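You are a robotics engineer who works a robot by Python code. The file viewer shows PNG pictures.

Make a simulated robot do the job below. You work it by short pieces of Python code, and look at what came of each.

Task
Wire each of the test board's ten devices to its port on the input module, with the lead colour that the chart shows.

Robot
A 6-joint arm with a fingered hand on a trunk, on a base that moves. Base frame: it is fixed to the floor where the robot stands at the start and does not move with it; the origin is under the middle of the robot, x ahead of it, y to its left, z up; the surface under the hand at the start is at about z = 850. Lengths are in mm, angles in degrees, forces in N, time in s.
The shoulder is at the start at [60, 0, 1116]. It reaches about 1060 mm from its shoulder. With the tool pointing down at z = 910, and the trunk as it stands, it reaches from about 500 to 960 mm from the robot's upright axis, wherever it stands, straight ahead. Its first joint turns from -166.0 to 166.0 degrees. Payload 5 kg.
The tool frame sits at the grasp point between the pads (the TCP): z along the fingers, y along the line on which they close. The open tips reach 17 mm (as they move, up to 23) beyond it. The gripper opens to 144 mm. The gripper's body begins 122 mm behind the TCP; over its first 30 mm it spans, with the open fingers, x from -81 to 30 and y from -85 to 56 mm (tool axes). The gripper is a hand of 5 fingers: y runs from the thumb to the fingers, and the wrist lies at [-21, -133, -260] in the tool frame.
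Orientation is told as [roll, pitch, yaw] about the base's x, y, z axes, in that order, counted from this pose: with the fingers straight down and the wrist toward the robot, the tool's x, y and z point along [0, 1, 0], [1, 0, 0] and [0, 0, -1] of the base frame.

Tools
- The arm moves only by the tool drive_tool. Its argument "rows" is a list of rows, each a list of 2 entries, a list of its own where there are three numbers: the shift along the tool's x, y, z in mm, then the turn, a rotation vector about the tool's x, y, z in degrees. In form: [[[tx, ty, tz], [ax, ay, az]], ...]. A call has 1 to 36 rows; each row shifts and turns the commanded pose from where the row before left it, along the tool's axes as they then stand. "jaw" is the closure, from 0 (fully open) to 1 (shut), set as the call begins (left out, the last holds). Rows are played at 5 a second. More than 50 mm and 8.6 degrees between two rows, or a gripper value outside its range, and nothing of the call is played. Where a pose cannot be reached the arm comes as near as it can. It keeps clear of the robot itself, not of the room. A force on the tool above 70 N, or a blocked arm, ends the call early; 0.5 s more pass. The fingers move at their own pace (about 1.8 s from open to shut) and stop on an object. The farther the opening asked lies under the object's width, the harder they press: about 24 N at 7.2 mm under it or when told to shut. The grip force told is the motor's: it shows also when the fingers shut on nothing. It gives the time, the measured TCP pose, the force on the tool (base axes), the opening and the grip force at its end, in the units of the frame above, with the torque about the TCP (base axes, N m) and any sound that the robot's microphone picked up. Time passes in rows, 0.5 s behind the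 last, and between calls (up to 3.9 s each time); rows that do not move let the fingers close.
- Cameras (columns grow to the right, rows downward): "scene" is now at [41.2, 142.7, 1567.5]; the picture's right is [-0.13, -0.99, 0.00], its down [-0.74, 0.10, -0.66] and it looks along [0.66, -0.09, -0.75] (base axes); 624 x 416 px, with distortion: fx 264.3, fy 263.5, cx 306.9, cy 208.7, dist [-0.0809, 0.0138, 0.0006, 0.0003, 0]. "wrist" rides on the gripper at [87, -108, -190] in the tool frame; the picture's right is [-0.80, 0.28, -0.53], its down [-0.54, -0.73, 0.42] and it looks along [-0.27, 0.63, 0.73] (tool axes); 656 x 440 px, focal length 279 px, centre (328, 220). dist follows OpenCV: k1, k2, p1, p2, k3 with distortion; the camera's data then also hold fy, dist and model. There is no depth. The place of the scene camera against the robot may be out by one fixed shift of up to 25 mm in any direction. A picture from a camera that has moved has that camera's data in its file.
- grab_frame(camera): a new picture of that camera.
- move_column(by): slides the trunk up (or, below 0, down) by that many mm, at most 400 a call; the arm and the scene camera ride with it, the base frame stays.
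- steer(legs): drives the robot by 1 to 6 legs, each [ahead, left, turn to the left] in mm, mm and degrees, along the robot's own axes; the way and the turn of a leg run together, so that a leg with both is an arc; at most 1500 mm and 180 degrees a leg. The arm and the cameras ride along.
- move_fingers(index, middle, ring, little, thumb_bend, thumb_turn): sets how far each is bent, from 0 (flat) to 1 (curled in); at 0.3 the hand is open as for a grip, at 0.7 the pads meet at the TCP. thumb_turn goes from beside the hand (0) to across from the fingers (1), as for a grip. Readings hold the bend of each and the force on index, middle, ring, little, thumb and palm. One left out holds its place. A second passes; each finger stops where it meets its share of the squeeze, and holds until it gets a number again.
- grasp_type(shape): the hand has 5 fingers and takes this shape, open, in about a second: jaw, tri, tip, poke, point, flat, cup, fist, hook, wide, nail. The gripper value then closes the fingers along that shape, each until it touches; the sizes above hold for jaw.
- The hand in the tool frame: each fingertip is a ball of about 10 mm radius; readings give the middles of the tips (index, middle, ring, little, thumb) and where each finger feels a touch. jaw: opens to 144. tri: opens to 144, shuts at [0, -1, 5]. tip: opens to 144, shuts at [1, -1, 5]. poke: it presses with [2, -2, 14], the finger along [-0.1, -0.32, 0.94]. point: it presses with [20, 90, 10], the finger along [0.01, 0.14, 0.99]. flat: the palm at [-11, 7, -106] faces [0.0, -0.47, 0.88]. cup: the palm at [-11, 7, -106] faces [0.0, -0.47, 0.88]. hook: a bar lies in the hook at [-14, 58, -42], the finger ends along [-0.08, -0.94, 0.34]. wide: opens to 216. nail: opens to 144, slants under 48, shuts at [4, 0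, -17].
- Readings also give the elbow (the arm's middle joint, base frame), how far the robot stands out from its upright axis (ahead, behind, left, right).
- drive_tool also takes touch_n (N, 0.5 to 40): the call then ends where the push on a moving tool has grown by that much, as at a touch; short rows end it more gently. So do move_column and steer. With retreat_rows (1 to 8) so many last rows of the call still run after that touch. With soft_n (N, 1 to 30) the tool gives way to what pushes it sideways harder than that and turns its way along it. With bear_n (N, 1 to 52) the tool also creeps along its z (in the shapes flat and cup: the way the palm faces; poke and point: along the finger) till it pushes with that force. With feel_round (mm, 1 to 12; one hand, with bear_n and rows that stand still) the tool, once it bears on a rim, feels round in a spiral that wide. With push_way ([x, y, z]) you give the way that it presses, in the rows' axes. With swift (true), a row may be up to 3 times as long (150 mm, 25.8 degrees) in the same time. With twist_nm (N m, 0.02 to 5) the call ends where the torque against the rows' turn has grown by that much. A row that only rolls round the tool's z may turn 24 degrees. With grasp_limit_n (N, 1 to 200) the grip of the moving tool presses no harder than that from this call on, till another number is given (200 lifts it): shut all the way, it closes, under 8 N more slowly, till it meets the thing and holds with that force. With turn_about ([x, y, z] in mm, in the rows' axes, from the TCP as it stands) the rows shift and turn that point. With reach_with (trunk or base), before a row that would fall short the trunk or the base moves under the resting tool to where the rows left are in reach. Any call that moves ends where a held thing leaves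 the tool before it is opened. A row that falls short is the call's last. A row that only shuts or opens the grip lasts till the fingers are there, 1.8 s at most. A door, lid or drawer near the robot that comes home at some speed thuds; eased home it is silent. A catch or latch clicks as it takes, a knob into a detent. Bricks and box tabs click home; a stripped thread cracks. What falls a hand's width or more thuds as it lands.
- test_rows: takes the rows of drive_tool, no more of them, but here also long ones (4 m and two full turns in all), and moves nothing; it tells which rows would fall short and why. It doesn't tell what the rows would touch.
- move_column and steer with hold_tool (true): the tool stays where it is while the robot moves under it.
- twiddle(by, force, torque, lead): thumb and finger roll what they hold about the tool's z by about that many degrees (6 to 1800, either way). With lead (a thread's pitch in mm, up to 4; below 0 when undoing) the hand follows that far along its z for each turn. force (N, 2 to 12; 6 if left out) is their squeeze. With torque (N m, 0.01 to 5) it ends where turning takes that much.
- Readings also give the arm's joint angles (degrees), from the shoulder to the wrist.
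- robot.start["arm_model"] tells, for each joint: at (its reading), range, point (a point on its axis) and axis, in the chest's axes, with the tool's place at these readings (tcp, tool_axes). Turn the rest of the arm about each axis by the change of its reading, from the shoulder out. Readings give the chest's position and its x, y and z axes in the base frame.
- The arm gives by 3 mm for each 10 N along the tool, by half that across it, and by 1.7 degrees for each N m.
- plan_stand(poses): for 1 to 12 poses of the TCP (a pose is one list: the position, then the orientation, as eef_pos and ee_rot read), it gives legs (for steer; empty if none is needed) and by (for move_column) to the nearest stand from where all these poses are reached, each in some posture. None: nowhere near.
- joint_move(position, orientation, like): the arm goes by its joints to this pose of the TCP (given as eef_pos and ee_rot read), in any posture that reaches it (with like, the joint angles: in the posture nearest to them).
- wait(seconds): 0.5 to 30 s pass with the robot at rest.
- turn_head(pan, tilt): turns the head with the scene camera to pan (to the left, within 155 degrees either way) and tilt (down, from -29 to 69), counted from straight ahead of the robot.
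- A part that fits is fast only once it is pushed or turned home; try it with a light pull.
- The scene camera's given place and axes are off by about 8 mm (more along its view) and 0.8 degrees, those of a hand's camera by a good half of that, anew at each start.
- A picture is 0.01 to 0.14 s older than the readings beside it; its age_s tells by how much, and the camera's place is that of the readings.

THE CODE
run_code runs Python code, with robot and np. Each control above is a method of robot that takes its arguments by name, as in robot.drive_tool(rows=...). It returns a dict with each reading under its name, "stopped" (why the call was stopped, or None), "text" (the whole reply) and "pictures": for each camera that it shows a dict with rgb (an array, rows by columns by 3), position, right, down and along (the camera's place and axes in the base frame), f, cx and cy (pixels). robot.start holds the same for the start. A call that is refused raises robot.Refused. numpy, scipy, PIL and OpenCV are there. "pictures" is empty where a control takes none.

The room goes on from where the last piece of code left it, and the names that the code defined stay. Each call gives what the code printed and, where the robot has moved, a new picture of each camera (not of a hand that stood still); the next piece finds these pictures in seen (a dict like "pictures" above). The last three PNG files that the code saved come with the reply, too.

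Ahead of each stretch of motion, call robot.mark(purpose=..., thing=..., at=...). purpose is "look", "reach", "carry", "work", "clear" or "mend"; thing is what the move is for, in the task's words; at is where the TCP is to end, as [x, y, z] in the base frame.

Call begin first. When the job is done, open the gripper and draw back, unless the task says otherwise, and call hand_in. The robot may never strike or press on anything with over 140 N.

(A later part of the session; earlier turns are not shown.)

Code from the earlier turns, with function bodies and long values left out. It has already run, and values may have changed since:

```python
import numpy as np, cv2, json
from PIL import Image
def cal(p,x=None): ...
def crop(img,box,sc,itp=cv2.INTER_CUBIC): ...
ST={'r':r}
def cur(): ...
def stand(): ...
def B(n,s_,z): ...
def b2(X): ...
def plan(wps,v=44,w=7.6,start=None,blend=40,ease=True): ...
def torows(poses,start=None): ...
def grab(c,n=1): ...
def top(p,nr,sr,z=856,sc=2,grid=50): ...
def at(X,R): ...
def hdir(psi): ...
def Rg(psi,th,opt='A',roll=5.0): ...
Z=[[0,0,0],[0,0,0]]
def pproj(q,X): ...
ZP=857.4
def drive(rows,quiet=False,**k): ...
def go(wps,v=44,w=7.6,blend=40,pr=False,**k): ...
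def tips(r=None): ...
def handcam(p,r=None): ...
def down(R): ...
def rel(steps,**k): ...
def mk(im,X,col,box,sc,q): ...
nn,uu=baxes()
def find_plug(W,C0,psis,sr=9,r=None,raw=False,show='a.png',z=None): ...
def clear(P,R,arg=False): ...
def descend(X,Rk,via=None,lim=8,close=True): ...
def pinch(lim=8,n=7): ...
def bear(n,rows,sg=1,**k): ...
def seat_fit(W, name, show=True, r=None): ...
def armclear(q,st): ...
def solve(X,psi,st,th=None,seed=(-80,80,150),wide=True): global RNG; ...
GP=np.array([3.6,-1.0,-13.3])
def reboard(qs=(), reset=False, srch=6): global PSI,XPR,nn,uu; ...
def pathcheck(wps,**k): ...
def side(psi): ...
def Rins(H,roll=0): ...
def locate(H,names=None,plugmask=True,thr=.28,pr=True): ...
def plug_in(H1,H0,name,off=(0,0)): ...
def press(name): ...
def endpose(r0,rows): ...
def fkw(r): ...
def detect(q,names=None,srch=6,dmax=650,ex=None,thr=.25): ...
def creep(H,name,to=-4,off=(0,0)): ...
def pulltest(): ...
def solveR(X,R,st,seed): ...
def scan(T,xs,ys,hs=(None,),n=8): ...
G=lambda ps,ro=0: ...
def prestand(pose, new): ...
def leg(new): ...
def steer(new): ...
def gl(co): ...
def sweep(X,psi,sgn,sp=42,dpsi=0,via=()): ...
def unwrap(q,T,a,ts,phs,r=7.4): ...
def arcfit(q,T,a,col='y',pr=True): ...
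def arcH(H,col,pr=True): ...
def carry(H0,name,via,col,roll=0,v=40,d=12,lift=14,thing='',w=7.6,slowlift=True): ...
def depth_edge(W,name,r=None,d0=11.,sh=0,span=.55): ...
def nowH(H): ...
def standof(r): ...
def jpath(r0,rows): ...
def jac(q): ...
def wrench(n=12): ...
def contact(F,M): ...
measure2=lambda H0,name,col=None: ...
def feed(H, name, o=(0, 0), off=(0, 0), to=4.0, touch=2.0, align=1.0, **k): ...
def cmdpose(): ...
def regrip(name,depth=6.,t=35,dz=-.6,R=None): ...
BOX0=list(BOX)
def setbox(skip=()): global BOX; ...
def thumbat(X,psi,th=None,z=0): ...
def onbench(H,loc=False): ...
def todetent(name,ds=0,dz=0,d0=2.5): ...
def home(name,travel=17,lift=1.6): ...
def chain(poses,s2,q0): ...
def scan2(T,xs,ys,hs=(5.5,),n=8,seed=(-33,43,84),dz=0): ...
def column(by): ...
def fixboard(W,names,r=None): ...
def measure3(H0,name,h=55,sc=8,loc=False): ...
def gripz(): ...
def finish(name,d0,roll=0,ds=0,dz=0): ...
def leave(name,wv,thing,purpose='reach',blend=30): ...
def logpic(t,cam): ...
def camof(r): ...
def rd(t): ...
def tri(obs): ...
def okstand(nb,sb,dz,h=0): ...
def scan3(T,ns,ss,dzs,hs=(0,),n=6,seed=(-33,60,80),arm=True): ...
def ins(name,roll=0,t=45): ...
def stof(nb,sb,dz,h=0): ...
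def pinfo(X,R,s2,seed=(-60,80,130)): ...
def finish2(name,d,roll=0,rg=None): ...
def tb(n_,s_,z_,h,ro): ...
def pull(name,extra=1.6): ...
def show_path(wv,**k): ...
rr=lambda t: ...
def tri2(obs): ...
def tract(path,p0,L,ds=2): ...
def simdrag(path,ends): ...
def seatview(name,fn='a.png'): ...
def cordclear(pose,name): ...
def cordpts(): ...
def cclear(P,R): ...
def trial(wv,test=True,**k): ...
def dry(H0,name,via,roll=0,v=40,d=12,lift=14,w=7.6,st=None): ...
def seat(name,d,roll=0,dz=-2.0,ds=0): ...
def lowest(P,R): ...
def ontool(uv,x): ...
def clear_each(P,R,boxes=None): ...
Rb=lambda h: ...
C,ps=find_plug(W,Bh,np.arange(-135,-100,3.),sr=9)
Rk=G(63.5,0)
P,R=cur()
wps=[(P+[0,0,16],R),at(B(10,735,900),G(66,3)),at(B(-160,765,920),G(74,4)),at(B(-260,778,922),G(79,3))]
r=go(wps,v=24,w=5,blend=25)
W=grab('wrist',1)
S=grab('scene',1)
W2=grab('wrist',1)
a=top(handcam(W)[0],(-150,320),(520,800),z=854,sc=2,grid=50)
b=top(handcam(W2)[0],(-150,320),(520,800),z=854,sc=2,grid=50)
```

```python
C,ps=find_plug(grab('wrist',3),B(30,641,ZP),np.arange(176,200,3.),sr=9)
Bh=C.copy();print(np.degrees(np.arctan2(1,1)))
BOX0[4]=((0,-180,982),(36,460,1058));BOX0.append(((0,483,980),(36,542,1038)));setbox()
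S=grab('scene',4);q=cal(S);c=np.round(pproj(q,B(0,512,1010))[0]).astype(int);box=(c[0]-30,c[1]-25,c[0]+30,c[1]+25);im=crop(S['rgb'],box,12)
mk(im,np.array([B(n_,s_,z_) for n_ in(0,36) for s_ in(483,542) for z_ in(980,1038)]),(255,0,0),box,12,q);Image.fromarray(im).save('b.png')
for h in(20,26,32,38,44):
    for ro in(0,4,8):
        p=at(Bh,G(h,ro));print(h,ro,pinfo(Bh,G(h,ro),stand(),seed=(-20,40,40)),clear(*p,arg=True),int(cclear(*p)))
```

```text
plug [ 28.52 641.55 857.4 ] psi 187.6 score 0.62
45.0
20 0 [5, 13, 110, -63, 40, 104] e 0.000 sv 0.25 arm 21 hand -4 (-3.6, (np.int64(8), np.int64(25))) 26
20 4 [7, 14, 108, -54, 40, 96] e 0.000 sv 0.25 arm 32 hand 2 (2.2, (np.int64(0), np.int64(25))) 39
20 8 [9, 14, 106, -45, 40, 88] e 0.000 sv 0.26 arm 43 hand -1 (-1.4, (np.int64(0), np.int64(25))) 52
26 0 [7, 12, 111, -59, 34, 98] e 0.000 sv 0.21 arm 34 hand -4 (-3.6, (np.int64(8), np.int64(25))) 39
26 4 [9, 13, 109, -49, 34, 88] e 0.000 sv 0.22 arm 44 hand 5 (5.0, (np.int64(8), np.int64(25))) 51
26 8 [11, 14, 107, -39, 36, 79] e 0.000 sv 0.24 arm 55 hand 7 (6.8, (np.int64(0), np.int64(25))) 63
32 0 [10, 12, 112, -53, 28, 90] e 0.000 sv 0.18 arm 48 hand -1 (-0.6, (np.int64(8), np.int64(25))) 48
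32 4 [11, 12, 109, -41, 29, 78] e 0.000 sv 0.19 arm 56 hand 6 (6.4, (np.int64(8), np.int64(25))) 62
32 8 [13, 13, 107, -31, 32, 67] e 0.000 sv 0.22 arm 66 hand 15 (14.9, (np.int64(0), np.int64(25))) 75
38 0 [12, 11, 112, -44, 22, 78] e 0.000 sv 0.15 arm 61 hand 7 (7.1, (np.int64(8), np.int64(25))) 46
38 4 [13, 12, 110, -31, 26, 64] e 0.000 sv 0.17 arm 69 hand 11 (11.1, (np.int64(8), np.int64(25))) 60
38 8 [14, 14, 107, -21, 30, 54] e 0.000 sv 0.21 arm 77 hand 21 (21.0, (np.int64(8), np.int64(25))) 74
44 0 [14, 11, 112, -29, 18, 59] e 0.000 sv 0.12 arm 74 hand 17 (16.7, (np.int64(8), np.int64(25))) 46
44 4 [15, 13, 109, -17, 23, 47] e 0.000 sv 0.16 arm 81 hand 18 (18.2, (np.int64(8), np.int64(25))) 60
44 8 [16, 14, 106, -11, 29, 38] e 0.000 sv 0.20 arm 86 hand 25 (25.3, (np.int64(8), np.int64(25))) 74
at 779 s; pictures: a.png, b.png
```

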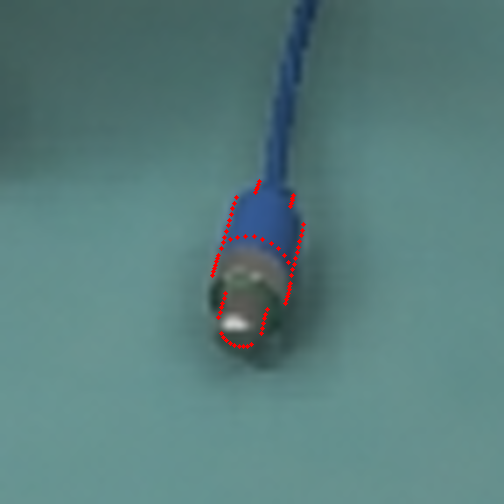

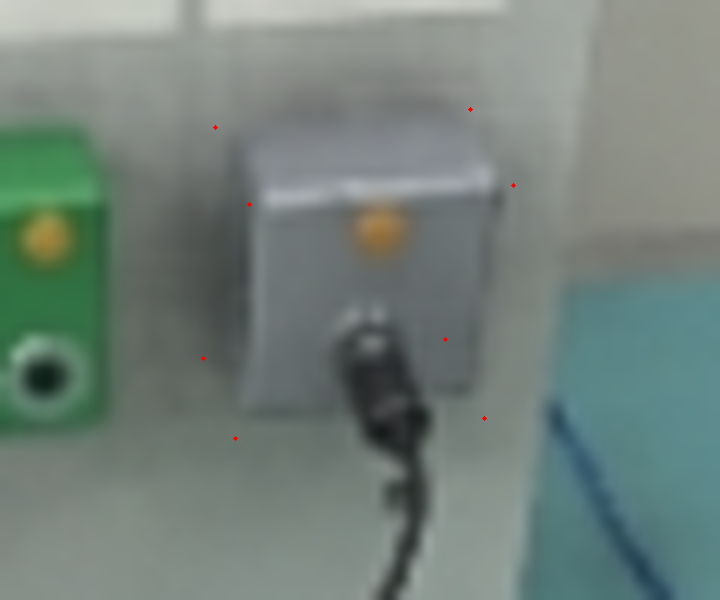

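```python
for h in(12,17,22):
  for th in(28,32):
    for ro in(0,3,6):
        R_=Rg(h,th,roll=ro);p=at(Bh+[0,0,1.5],R_);print(h,th,ro,pinfo(Bh,R_,stand(),seed=(-50,40,90)),clear(*p,arg=True)[0],[int(x) for x in clear(*p,arg=True)[1]],int(cclear(*p)),'low %.1f'%lowest(*p))
s0=stand()
for dz in(150,200,245):
    s2=(s0[0],s0[1],s0[2],s0[3]+dz)
    for X in[B(60,690,857+dz),B(130,680,1250),B(130,680,1400)]:
        for h,th in[(20,32),(45,32),(80,32)]: print(dz,b2(X).round(),h,th,pinfo(X,Rg(h,th,roll=4),s2,seed=(-40,50,70) if h<50 else (30,50,-30)))
```

```text
12 28 0 [4, 13, 112, -71, 42, 122] e 0.000 sv 0.25 arm 11 hand -3 -2.0 [8, 25] 13 low 10.0
12 28 3 [5, 13, 111, -65, 41, 117] e 0.000 sv 0.25 arm 18 hand 2 3.8 [8, 25] 22 low 8.9
12 28 6 [6, 13, 110, -59, 39, 112] e 0.000 sv 0.25 arm 26 hand 8 8.5 [0, 25] 31 low 7.8
12 32 0 [4, 12, 115, -77, 38, 131] e 0.000 sv 0.23 arm 18 hand -3 -1.7 [8, 25] 16 low 4.2
12 32 3 [5, 12, 114, -70, 36, 127] e 0.000 sv 0.22 arm 24 hand 2 3.8 [8, 25] 24 low 3.1
12 32 6 [6, 12, 113, -63, 35, 122] e 0.000 sv 0.21 arm 30 hand 11 12.4 [8, 25] 32 low 2.0
17 28 0 [5, 12, 113, -70, 36, 119] e 0.000 sv 0.22 arm 23 hand -3 -1.8 [8, 25] 25 low 10.0
17 28 3 [7, 12, 112, -63, 35, 113] e 0.000 sv 0.22 arm 30 hand 3 4.4 [8, 25] 33 low 8.9
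17 28 6 [8, 12, 111, -55, 34, 107] e 0.000 sv 0.22 arm 37 hand 12 13.3 [8, 25] 42 low 7.8
17 32 0 [6, 11, 116, -76, 32, 129] e 0.000 sv 0.19 arm 31 hand 3 3.6 [8, 25] 29 low 4.2
17 32 3 [7, 11, 115, -68, 30, 123] e 0.000 sv 0.19 arm 36 hand 7 8.1 [8, 25] 37 low 3.1
17 32 6 [8, 11, 114, -60, 29, 116] e 0.000 sv 0.18 arm 42 hand 15 15.9 [8, 25] 45 low 2.0
22 28 0 [7, 11, 115, -68, 31, 115] e 0.000 sv 0.19 arm 36 hand 0 1.5 [8, 25] 38 low 10.0
22 28 3 [8, 11, 113, -59, 30, 107] e 0.000 sv 0.19 arm 42 hand 6 6.8 [8, 25] 45 low 8.9
22 28 6 [10, 12, 112, -50, 30, 99] e 0.000 sv 0.19 arm 48 hand 14 15.2 [8, 25] 53 low 7.8
22 32 0 [8, 10, 117, -75, 26, 127] e 0.000 sv 0.16 arm 43 hand 10 10.8 [8, 25] 42 low 4.2
22 32 3 [9, 10, 116, -65, 25, 118] e 0.000 sv 0.15 arm 48 hand 13 14.3 [8, 25] 50 low 3.1
22 32 6 [10, 11, 115, -54, 24, 108] e 0.000 sv 0.15 arm 54 hand 20 20.9 [8, 25] 57 low 2.0
150 [  60.  690. 1007.] 20 32 [14, 16, 108, -56, 24, 108] e 0.000 sv 0.15 arm 93 hand 45
150 [  60.  690. 1007.] 45 32 [23, 18, 105, 27, 17, 6] e 0.000 sv 0.12 arm 136 hand 71
150 [  60.  690. 1007.] 80 32 [31, 31, 86, 37, 54, -51] e 0.000 sv 0.31 arm 184 hand 100
150 [ 130.  680. 1250.] 20 32 [11, 20, 68, -39, 62, 66] e 0.000 sv 0.27 arm 172 hand 145
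150 [ 130.  680. 1250.] 45 32 [19, 21, 66, -8, 57, 24] e 0.000 sv 0.27 arm 249 hand 122
150 [ 130.  680. 1250.] 80 32 [27, 41, 35, 8, 89, -28] e 0.000 sv 0.14 arm 219 hand 88
150 [ 130.  680. 1400.] 20 32 [11, 42, 10, -51, 105, 36] e 0.006 sv 0.03 arm 227 hand 145
150 [ 130.  680. 1400.] 45 32 [19, 47, 2, -28, 106, 11] e 0.027 sv 0.04 arm 262 hand 122
150 [ 130.  680. 1400.] 80 32 [27, 41, 19, 0, 105, -23] e 0.210 sv 0.06 arm 266 hand 88
200 [  60.  690. 1057.] 20 32 [14, 16, 108, -56, 24, 108] e 0.000 sv 0.15 arm 120 hand 45
200 [  60.  690. 1057.] 45 32 [23, 18, 105, 27, 17, 6] e 0.000 sv 0.12 arm 157 hand 71
200 [  60.  690. 1057.] 80 32 [31, 31, 86, 37, 54, -51] e 0.000 sv 0.31 arm 201 hand 100
200 [ 130.  680. 1250.] 20 32 [11, 19, 76, -39, 54, 72] e 0.000 sv 0.29 arm 172 hand 145
200 [ 130.  680. 1250.] 45 32 [19, 21, 74, -5, 49, 25] e 0.000 sv 0.30 arm 249 hand 122
200 [ 130.  680. 1250.] 80 32 [27, 37, 49, 13, 79, -30] e 0.000 sv 0.20 arm 219 hand 88
200 [ 130.  680. 1400.] 20 32 [11, 26, 45, -42, 82, 52] e 0.000 sv 0.17 arm 229 hand 145
200 [ 130.  680. 1400.] 45 32 [19, 28, 41, -17, 79, 19] e 0.000 sv 0.16 arm 255 hand 122
200 [ 130.  680. 1400.] 80 32 [27, 44, 19, 1, 103, -25] e 0.121 sv 0.06 arm 247 hand 88
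245 [  60.  690. 1102.] 20 32 [14, 16, 108, -56, 24, 108] e 0.000 sv 0.15 arm 152 hand 57
245 [  60.  690. 1102.] 45 32 [23, 18, 105, 27, 17, 6] e 0.000 sv 0.12 arm 184 hand 73
245 [  60.  690. 1102.] 80 32 [31, 31, 86, 37, 54, -51] e 0.000 sv 0.31 arm 223 hand 100
245 [ 130.  680. 1250.] 20 32 [11, 19, 82, -40, 48, 78] e 0.000 sv 0.28 arm 172 hand 145
245 [ 130.  680. 1250.] 45 32 [19, 21, 80, -2, 41, 26] e 0.000 sv 0.28 arm 249 hand 122
245 [ 130.  680. 1250.] 80 32 [27, 36, 57, 18, 72, -32] e 0.000 sv 0.24 arm 219 hand 88
245 [ 130.  680. 1400.] 20 32 [11, 22, 57, -40, 72, 59] e 0.000 sv 0.23 arm 229 hand 145
245 [ 130.  680. 1400.] 45 32 [19, 24, 55, -12, 68, 22] e 0.000 sv 0.22 arm 255 hand 122
245 [ 130.  680. 1400.] 80 32 [27, 46, 19, 2, 100, -26] e 0.046 sv 0.06 arm 229 hand 88
at 779 s; pictures: none, as the robot has not moved
```

```python
RB=Rg(21,30,roll=5.5)
wv=[at(B(-140,745,925),G(56,12)),at(B(-20,700,920),Rg(28,24,roll=12)),at(Bh+[0,0,40]+uu*6-nn*3,Rg(21,29,roll=7))]
t=trial(wv,blend=30,w=5.5)
if 'every row' in t['text']:
    robot.mark(purpose='mend',thing='blue plug that was pulled from the fingers',at=wv[-1][0].tolist())
    r=go(wv,blend=30,w=5.5,jaw=.80);tips()
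    W=grab('wrist',4);C,ps=find_plug(W,Bh,np.arange(176,200,3.),sr=7)
    Image.fromarray(top(handcam(W)[0],(-50,310),(560,760),z=856,sc=3,grid=20)).save('c.png')
```

```text
n 13 end q [11.0, 8.0, 110.0, -43.0, 33.0, 91.0] max err 0.0001 min sv 0.22 max dq 21.3 qmin [11.0, -2.0, 108.0, -43.0, 33.0, -74.0] qmax [59.0, 8.0, 117.0, 25.0, 69.0, 91.0]
clear [189, 192, 196, 199, 202, 202, 181, 153, 126, 99, 67, 36, 26] 
cord [303, 288, 267, 245, 224, 205, 185, 166, 148, 131, 107, 80, 67] 
dq [5, 11, 12, 12, 12, 12, 12, 13, 14, 14, 17, 21, 10]
every row is in reach

t 787.6 rot [28.7, 7.0, -69.2] F [0.8, -0.7, 0.2] Fm None M [-0.01, 0.01, -0.01] w 28.5 g 0.0 ff [0.0, 0.0] stop  []
TCP [ 30.26 644.06 883.5 ] tipsB [ 32.67 670.4  896.09] [ 18.62 624.35 903.71] touch [] B
plug [ 26.48 644.   857.4 ] psi 188.2 score 0.41
at 790 s; pictures: scene, wrist, a.png, c.png
```

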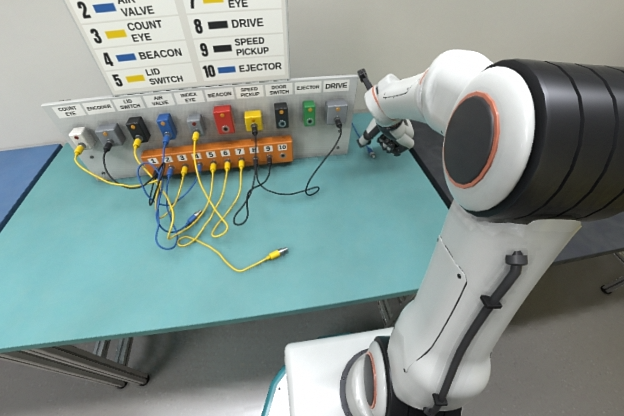

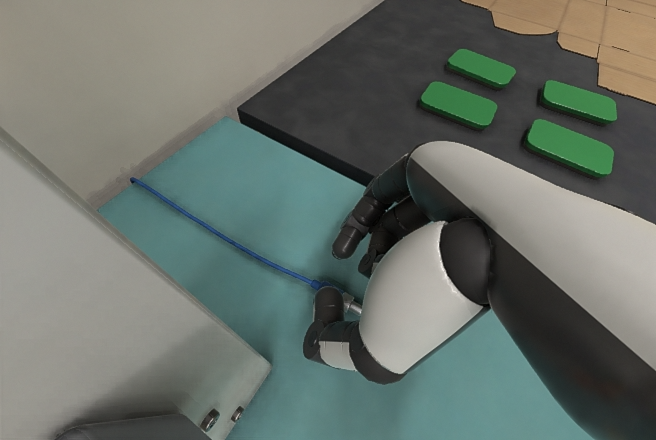

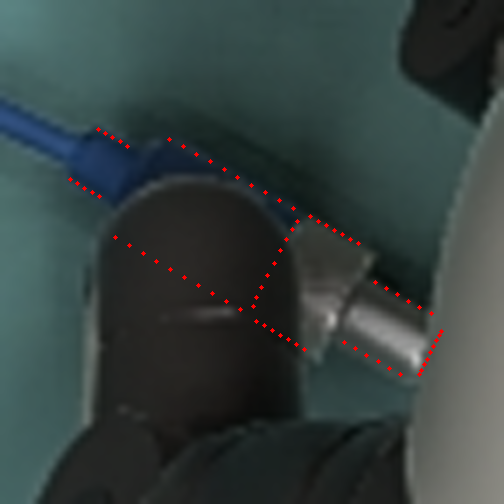

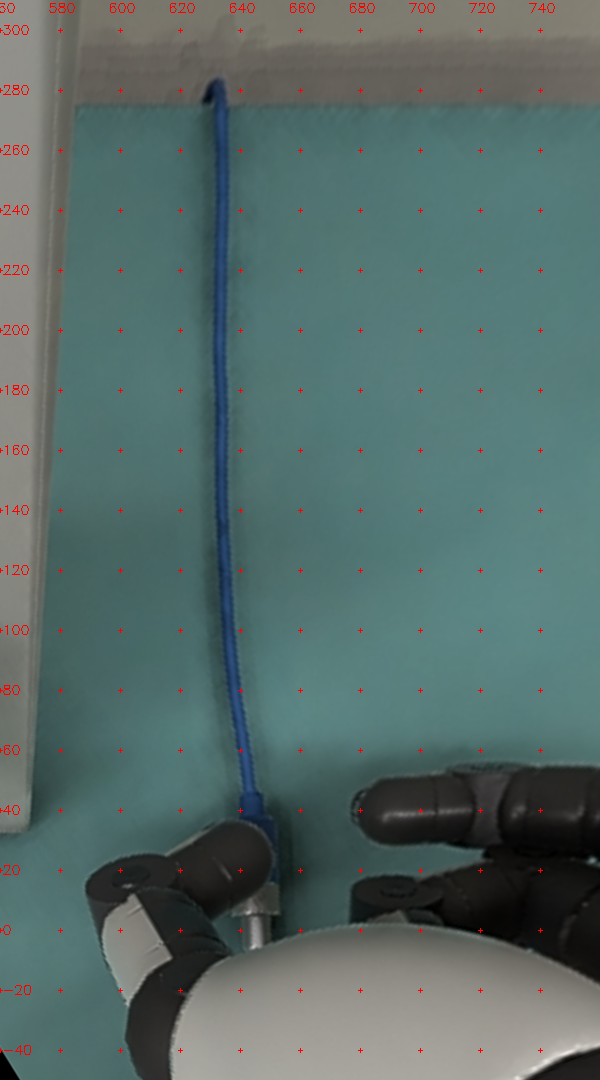

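```python
RB=Rg(19,30,roll=5);X=C+nn*.5;print(clear(*at(X+[0,0,2],RB),arg=True))
robot.mark(purpose='mend',thing='blue plug that was pulled from the fingers',at=at(X,RB)[0].tolist())
r=go([at(X+[0,0,22],RB),at(X+[0,0,9],RB)],v=9,blend=4,touch_n=5,quiet=True)
P,R=cur();e=X-(P+R@GP);e[2]=0;e*=.7;print(b2(P+R@GP),r['stopped'])
r=go([(P+e+[0,0,-1.5],R),(P+e+[0,0,-13],R)],v=2.5,touch_n=2.5,blend=2);tips()
W=grab('wrist',2);C2,ps2=find_plug(W,C,np.arange(176,200,3.),sr=5);P,R=cur();print('GP',b2(P+R@GP))
```

```text
(14.5, (np.int64(8), np.int64(25)))
[ 27.84 645.85 866.53] None
t 793.9 rot [30.4, 5.2, -70.9] F [-0.6, 0.7, 0.4] Fm None M [-0.05, 0.02, -0.02] w 28.5 g 0.0 ff [1.1, 0.0] stop stopped in row 5: the force on the tool changed by as much as was aske []
TCP [ 29.26 642.96 847.2 ] tipsB [ 30.33 669.06 860.45] [ 17.55 622.41 866.52] touch [[-3.8, 30.2, -7.9]] B [ 29.45 674.33 849.33]
plug [ 26.09 643.32 857.4 ] psi 187.6 score 0.68
GP [ 25.79 644.03 860.53]
at 795 s; pictures: scene, wrist, a.png
```

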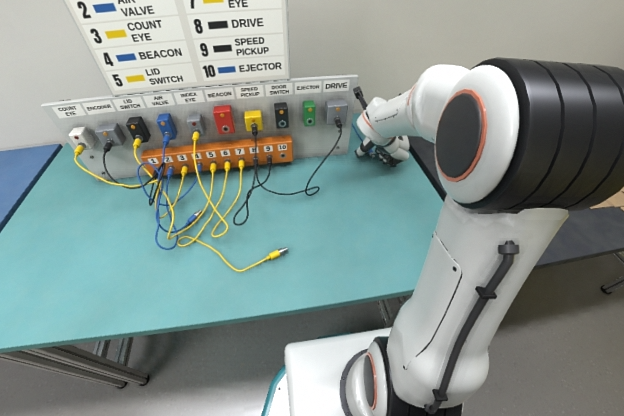

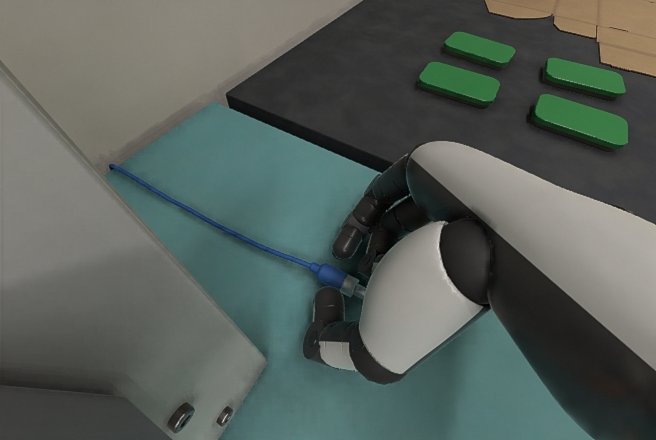

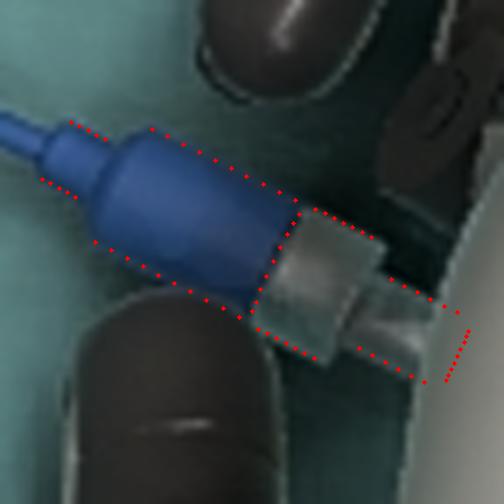

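```python
pinch(14,7)
W=grab('wrist',2);Image.fromarray((255*(crop(W['rgb'],(270,210,400,330),7)/255.)**.7).astype(np.uint8)).save('a.png');print(ST['r']['fingertips'])
```

```text
t 802.6 rot [30.4, 5.3, -70.9] F [0.2, -0.5, 2.8] Fm [-0.95, -0.16, 3.4] M [-0.01, 0.05, -0.02] w 7.5 g 14.0 ff [10.8, 11.8] stop  []
TCP [ 28.88 643.83 846.6 ] tipsB [ 29.55 657.57 862.32] [ 20.37 631.12 866.04] touch [[5.1, 5.0, -9.1], [2.1, -8.7, -10.7]] B [ 30.09 649.65 856.52] [ 23.54 637.19 857.65]
[[6.3, 12.0, -15.9], [-12.3, -2.9, -83.4], [-36.0, -6.9, -92.6], [-52.2, -8.2, -99.4], [4.6, -16.1, -18.2]]
at 803 s; pictures: scene, wrist, a.png
```

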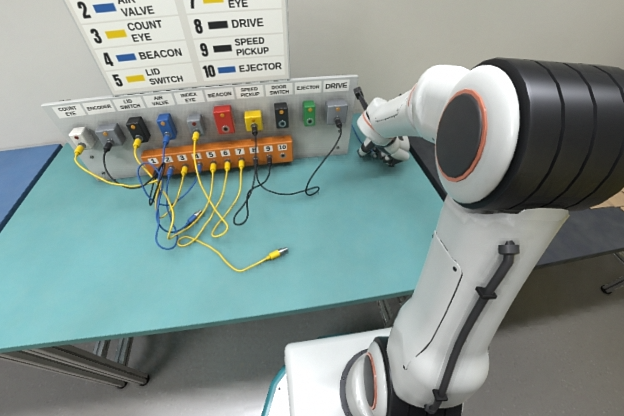

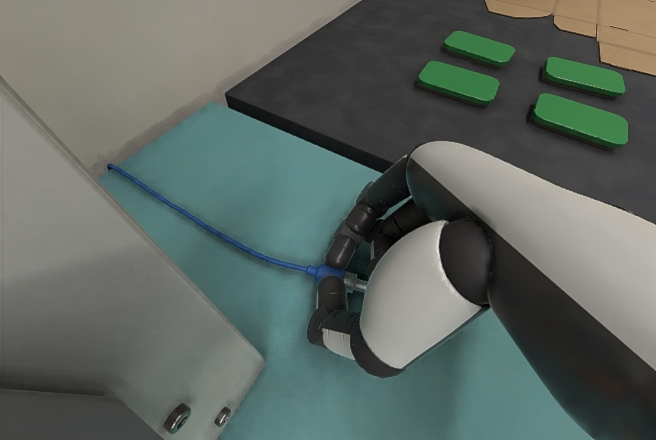

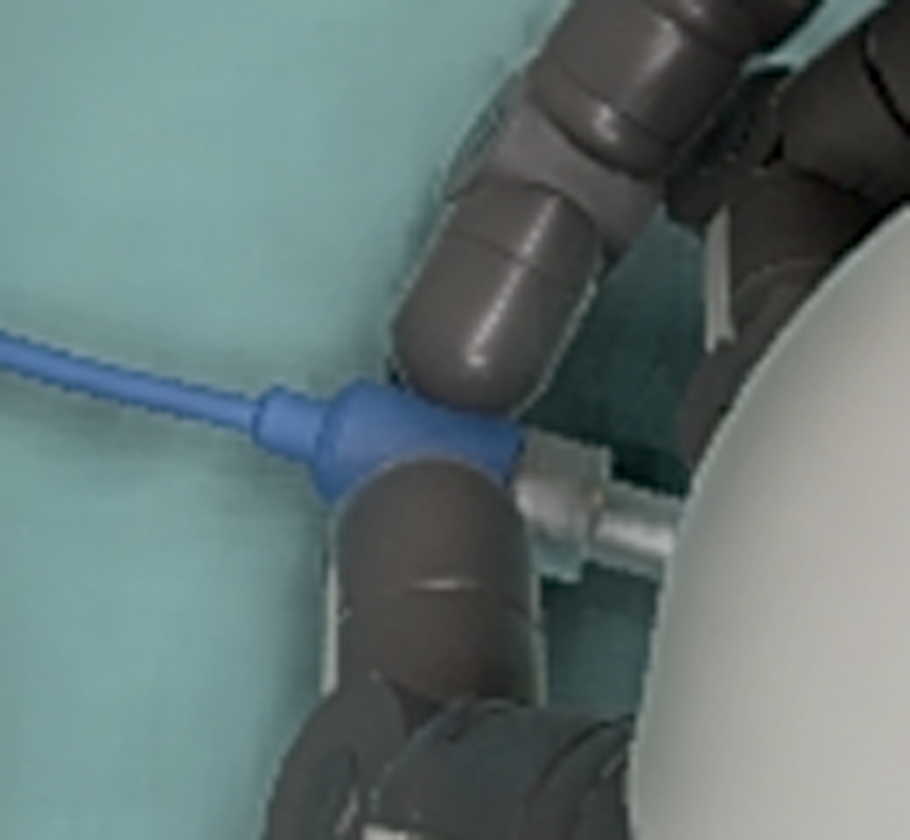

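```python
P,R=cur();g=b2(P+R@GP);X=B(g[0]+3,g[1]+50,g[2]);Rk=G(14,-.5);print(clear(*at(X,Rk),arg=True),pinfo(X,Rk,stand(),seed=(-50,40,90)))
robot.mark(purpose='mend',thing='blue plug, deeper grip before the lift',at=at(X,Rk)[0].tolist())
r=go([at(B(g[0]+1,g[1]+25,g[2]+.4),Rg(17,28,roll=4)),at(X,Rk)],v=9,w=2.5,blend=8);tips()
r=drive([Z]*6,jaw=1.0,grasp_limit_n=3.5,bear_n=6,push_way=down(cur()[1]));tips()
r=drive([Z]*4,jaw=1.0,grasp_limit_n=15,bear_n=3,push_way=down(cur()[1]));tips()
W=grab('wrist',2);Image.fromarray((255*(crop(W['rgb'],(270,210,400,330),7)/255.)**.7).astype(np.uint8)).save('a.png');print(ST['r']['fingertips'])
```

```text
(-1.1, (np.int64(0), np.int64(25))) [10, 16, 106, -63, 43, 104] e 0.000 sv 0.26 arm 49 hand -1
t 804.4 rot [21.9, -0.7, -76.2] F [-0.3, 3.3, 4.1] Fm None M [-0.01, 0.04, 0.01] w 7.5 g 14.7 ff [11.2, 13.1] stop  []
TCP [ 29.97 694.35 846.3 ] tipsB [ 31.62 706.03 863.55] [ 25.08 678.57 864.7 ] touch [[5.1, 4.5, -10.4], [3.4, -8.5, -10.8]] B [ 31.46 698.54 857.91] [ 27.84 685.94 857.48]
t 806.1 rot [22.0, -0.7, -76.3] F [-0.5, 0.3, 7.3] Fm [-0.21, 0.11, 5.7] M [0.0, -0.03, 0.04] w 8.1 g 3.8 ff [4.7, 5.2] stop  []
TCP [ 29.82 695.94 845.1 ] tipsB [ 30.55 708.35 863.15] [ 24.56 680.51 863.98] touch [[3.5, 4.8, -13.8], [2.3, -7.5, -14.0]] B [ 28.59 700.8  859.26] [ 25.63 688.81 858.85]
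t 807.0 rot [21.7, -0.7, -76.3] F [-0.2, 0.9, 2.3] Fm [-0.75, 0.6, 3.78] M [0.0, 0.0, -0.04] w 7.1 g 14.9 ff [13.0, 13.9] stop  []
TCP [ 29.86 695.55 845.5 ] tipsB [ 30.45 707.38 862.3 ] [ 24.19 680.69 863.74] touch [[4.0, 4.8, -11.3], [3.9, -8.1, -10.7]] B [ 30.08 700.22 857.54] [ 28.34 687.44 856.78]
[[5.1, 12.0, -15.9], [-11.3, -3.2, -82.6], [-36.6, -6.1, -92.2], [-53.5, -7.9, -99.1], [3.6, -15.3, -18.4]]
at 807 s; pictures: scene, wrist, a.png
```

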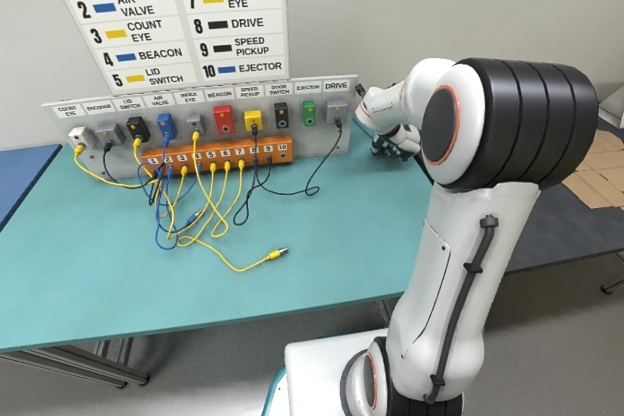

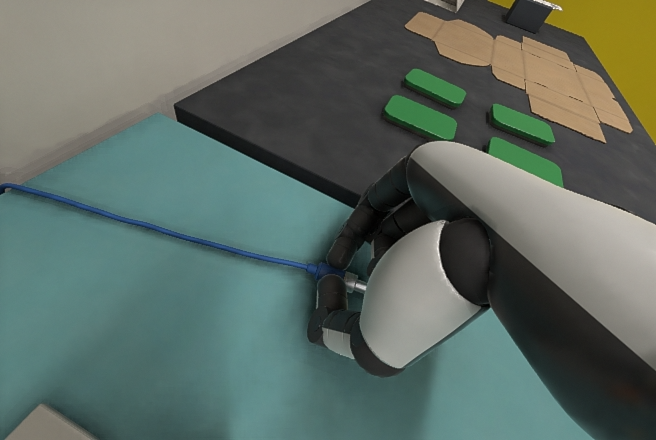

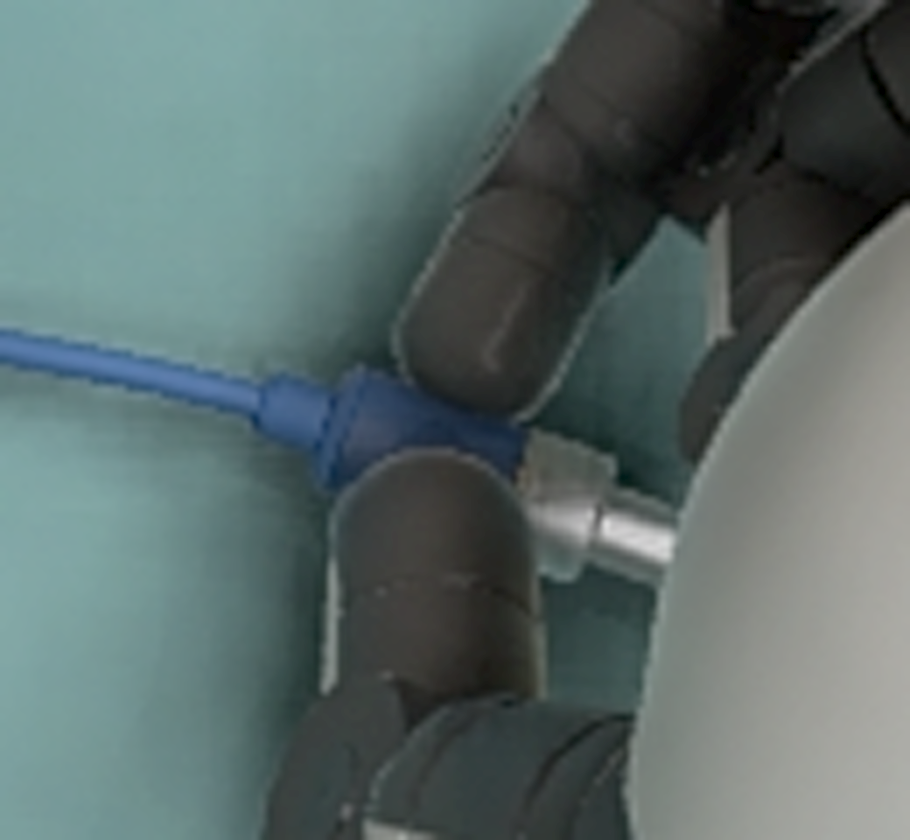

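```python
r=rel([(0,.3,0),(0,.3,-1.2),(0,0,-1.3)],jaw=.895);tips()
pinch(14,5)
W=grab('wrist',2);Image.fromarray((255*(crop(W['rgb'],(270,210,400,330),7)/255.)**.7).astype(np.uint8)).save('a.png');print(ST['r']['fingertips'])
S=grab('scene',3);Image.fromarray(crop(S['rgb'],(320,60,440,170),8)).save('b.png')
```

```text
t 808.7 rot [21.8, -0.7, -76.4] F [-1.2, 0.6, 4.4] Fm None M [0.09, 0.02, -0.01] w 16.0 g 0.0 ff [0.5, 3.9] stop  []
TCP [ 31.94 695.84 843.2 ] tipsB [ 32.48 713.75 859.83] [ 25.59 676.84 861.03] touch [[-2.7, 10.8, -7.8], [-2.9, -20.2, -7.8]] B [ 28.13 707.23 849.57] [ 23.5  676.58 849.12]
t 810.2 rot [21.7, -0.6, -76.3] F [-0.3, 0.9, 2.7] Fm [-0.14, 0.46, 2.94] M [0.04, 0.02, -0.02] w 10.3 g 12.4 ff [6.5, 8.9] stop  []
TCP [ 31.74 695.82 842.7 ] tipsB [ 31.39 710.97 858.2 ] [ 24.79 680.58 861.02] touch [[4.1, 6.7, -15.2], [1.4, -10.1, -15.4]] B [ 30.9  702.55 858.41] [ 25.91 686.31 857.42]
[[3.3, 15.1, -15.2], [-12.2, -6.3, -80.1], [-36.4, -8.9, -90.0], [-51.7, -8.8, -97.9], [2.5, -15.9, -18.9]]
at 810 s; pictures: scene, wrist, a.png, b.png
```

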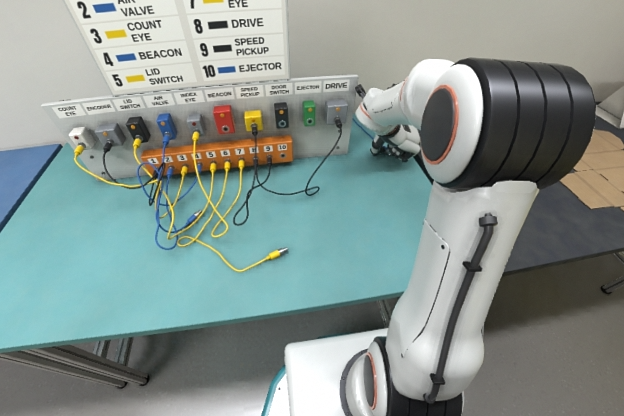

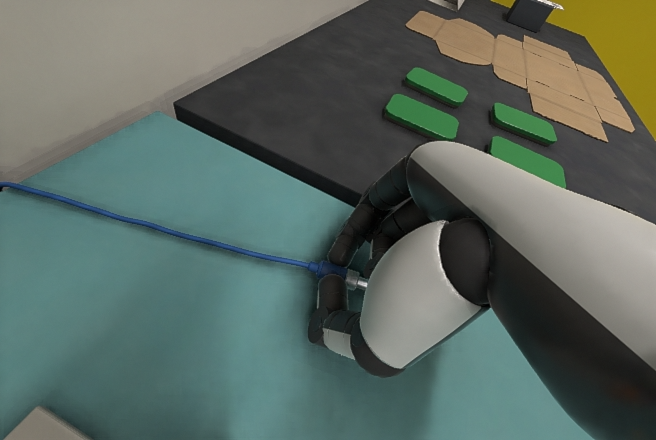

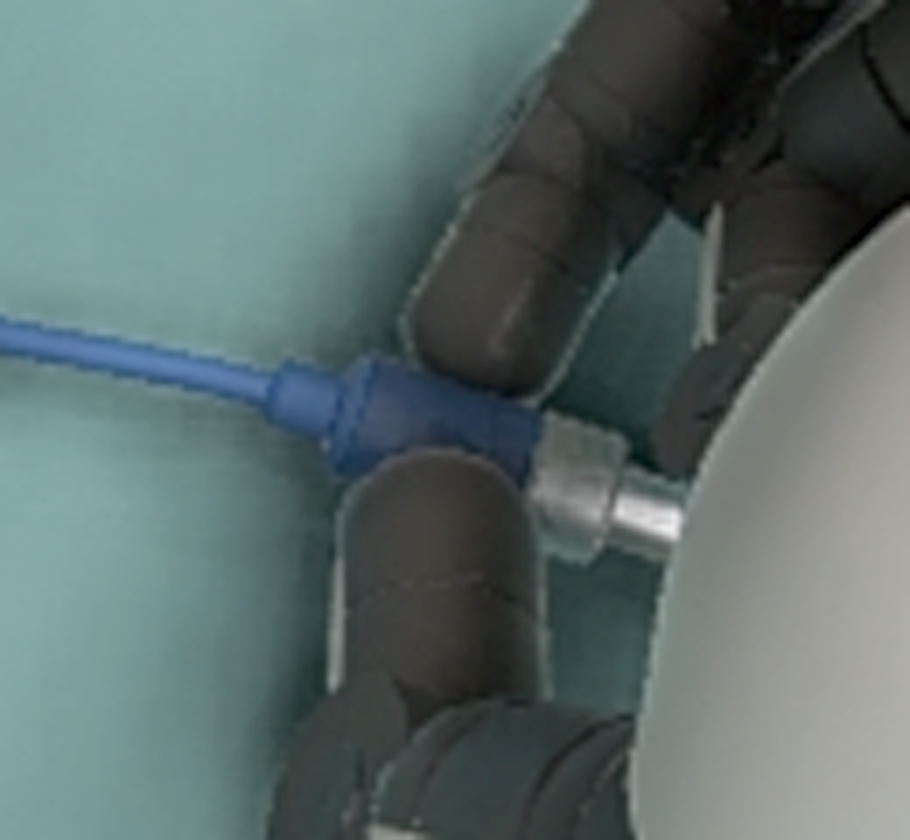

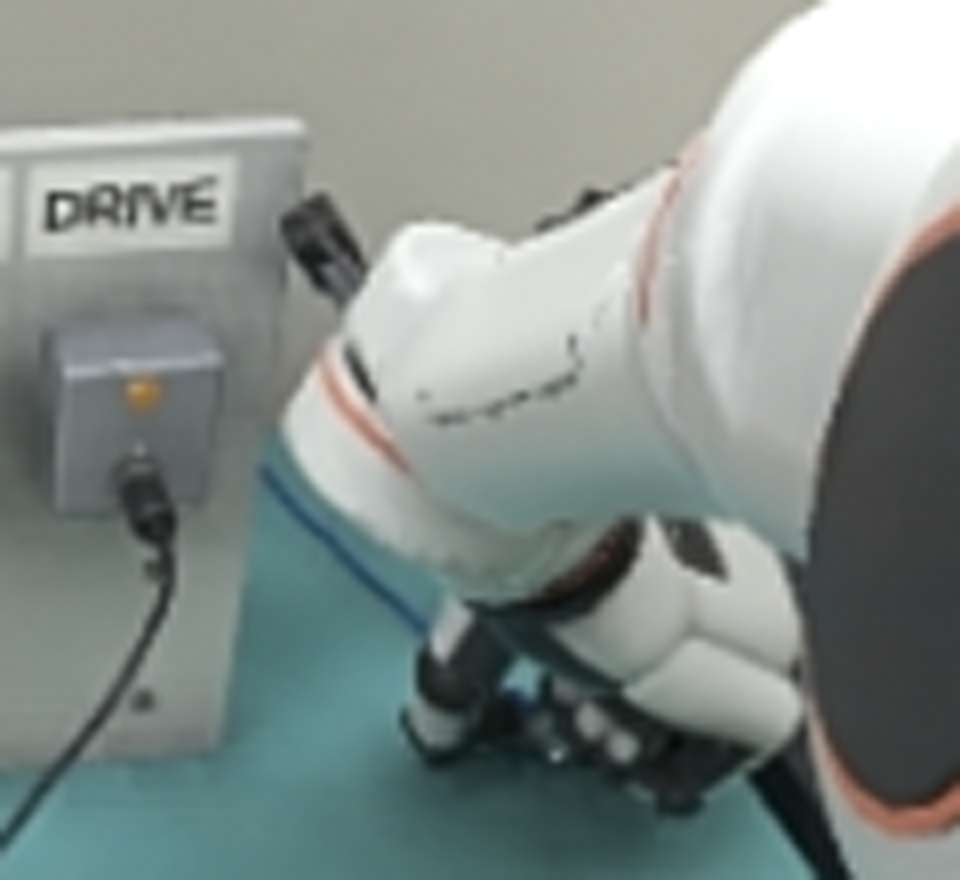

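```python
P,R=cur();RB=Rg(16,30,roll=4)
wv=[(P+[0,0,5]+uu*10,R),at(B(34,722,885),G(15,2)),at(B(80,715,1000),Rg(16,26,roll=4)),at(B(138,680,1150),RB)]
t=trial(wv,blend=20,v=22,w=4)
if 'every row' in t['text']:
    robot.mark(purpose='mend',thing='blue lead, lift its far plug out of the gap behind the bench',at=(wv[-1][0]+[0,0,240]).tolist())
    pp=[(P+[0,0,2]+uu*5,R)];pp+=plan(wv,v=20,w=4,blend=20,start=pp[0]);r=drive(torows(pp),jaw=1.0,grasp_limit_n=15);tips()
    W=grab('wrist',2);Image.fromarray(cv2.resize(W['rgb'],None,fx=2,fy=2,interpolation=cv2.INTER_CUBIC)).save('b.png')
```

```text
n 16 end q [9.0, 26.0, 52.0, -46.0, 78.0, 60.0] max err 0.0 min sv 0.2 max dq 8.3 qmin [9.0, 15.0, 52.0, -62.0, 42.0, 60.0] qmax [14.0, 26.0, 105.0, -43.0, 78.0, 102.0]
clear [5, 22, 29, 33, 44, 59, 60, 58, 54, 50, 50, 55, 62, 74, 89, 97] 
cord [64, 93, 111, 122, 134, 138, 145, 153, 162, 172, 183, 195, 208, 223, 238, 246] 
dq [2, 8, 5, 3, 3, 3, 3, 3, 3, 3, 3, 4, 4, 5, 5, 2]
every row is in reach

t 814.7 rot [29.9, 3.8, -73.9] F [-0.8, 0.0, -0.9] Fm None M [0.06, 0.02, -0.01] w 8.1 g 6.7 ff [5.9, 5.9] stop  []
TCP [ 141.91  678.82 1136.6 ] tipsB [ 140.27  695.46 1150.39] [ 132.15  665.99 1154.92] touch [[3.2, 7.2, -14.7], [2.8, -6.6, -16.4]] B [ 138.95  687.66 1150.43] [ 135.23  674.43 1152.62]
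at 816 s; pictures: scene, wrist, b.png
```

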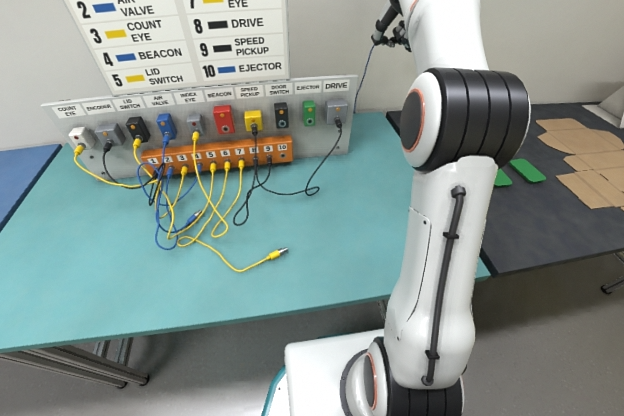

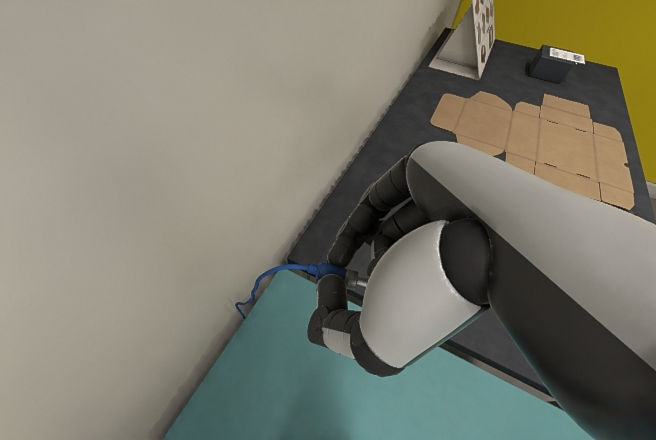

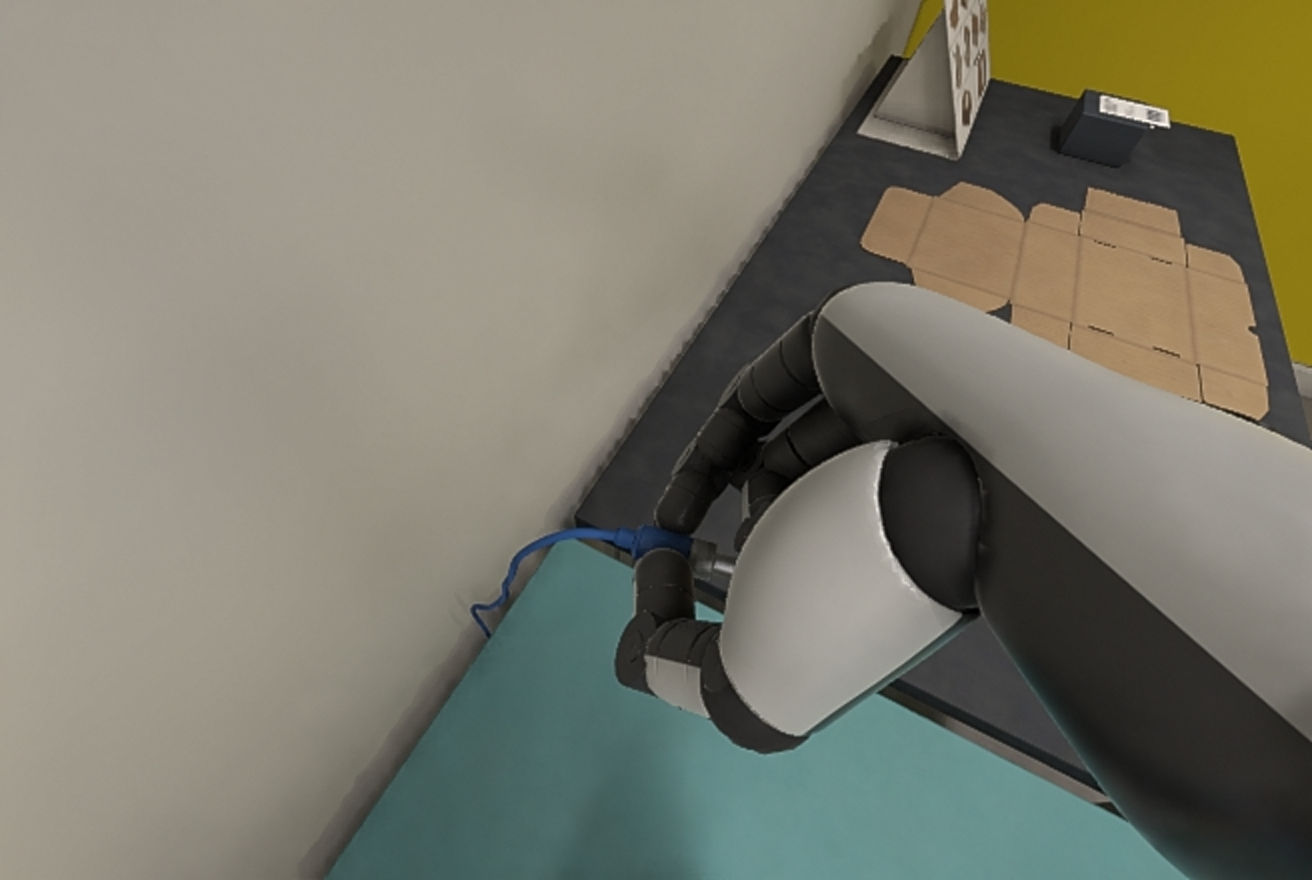

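```python
r=robot.move_column(by=245.,touch_n=2.0);ST['r']=r;print(r['time_s'],r['stopped'],r['force'],r['chest position'],r['width'],r['grip_force']);tips()
W=grab('wrist',2);S=grab('scene',2);Image.fromarray(crop(W['rgb'],(200,220,380,380),6)).save('a.png');Image.fromarray(crop(S['rgb'],(300,20,440,200),5)).save('b.png')
```

```text
831.7 the held thing left the tool; the commanded pose is now the measured one [0.5, 0.3, 0.0] [217.5, -178.9, 1158.0] 0.2 6.9
TCP [ 142.51  678.87 1361.  ] tipsB [ 141.68  689.49 1376.52] [ 135.48  671.47 1377.73] touch [] B
at 834 s; pictures: scene, wrist, a.png, b.png
```

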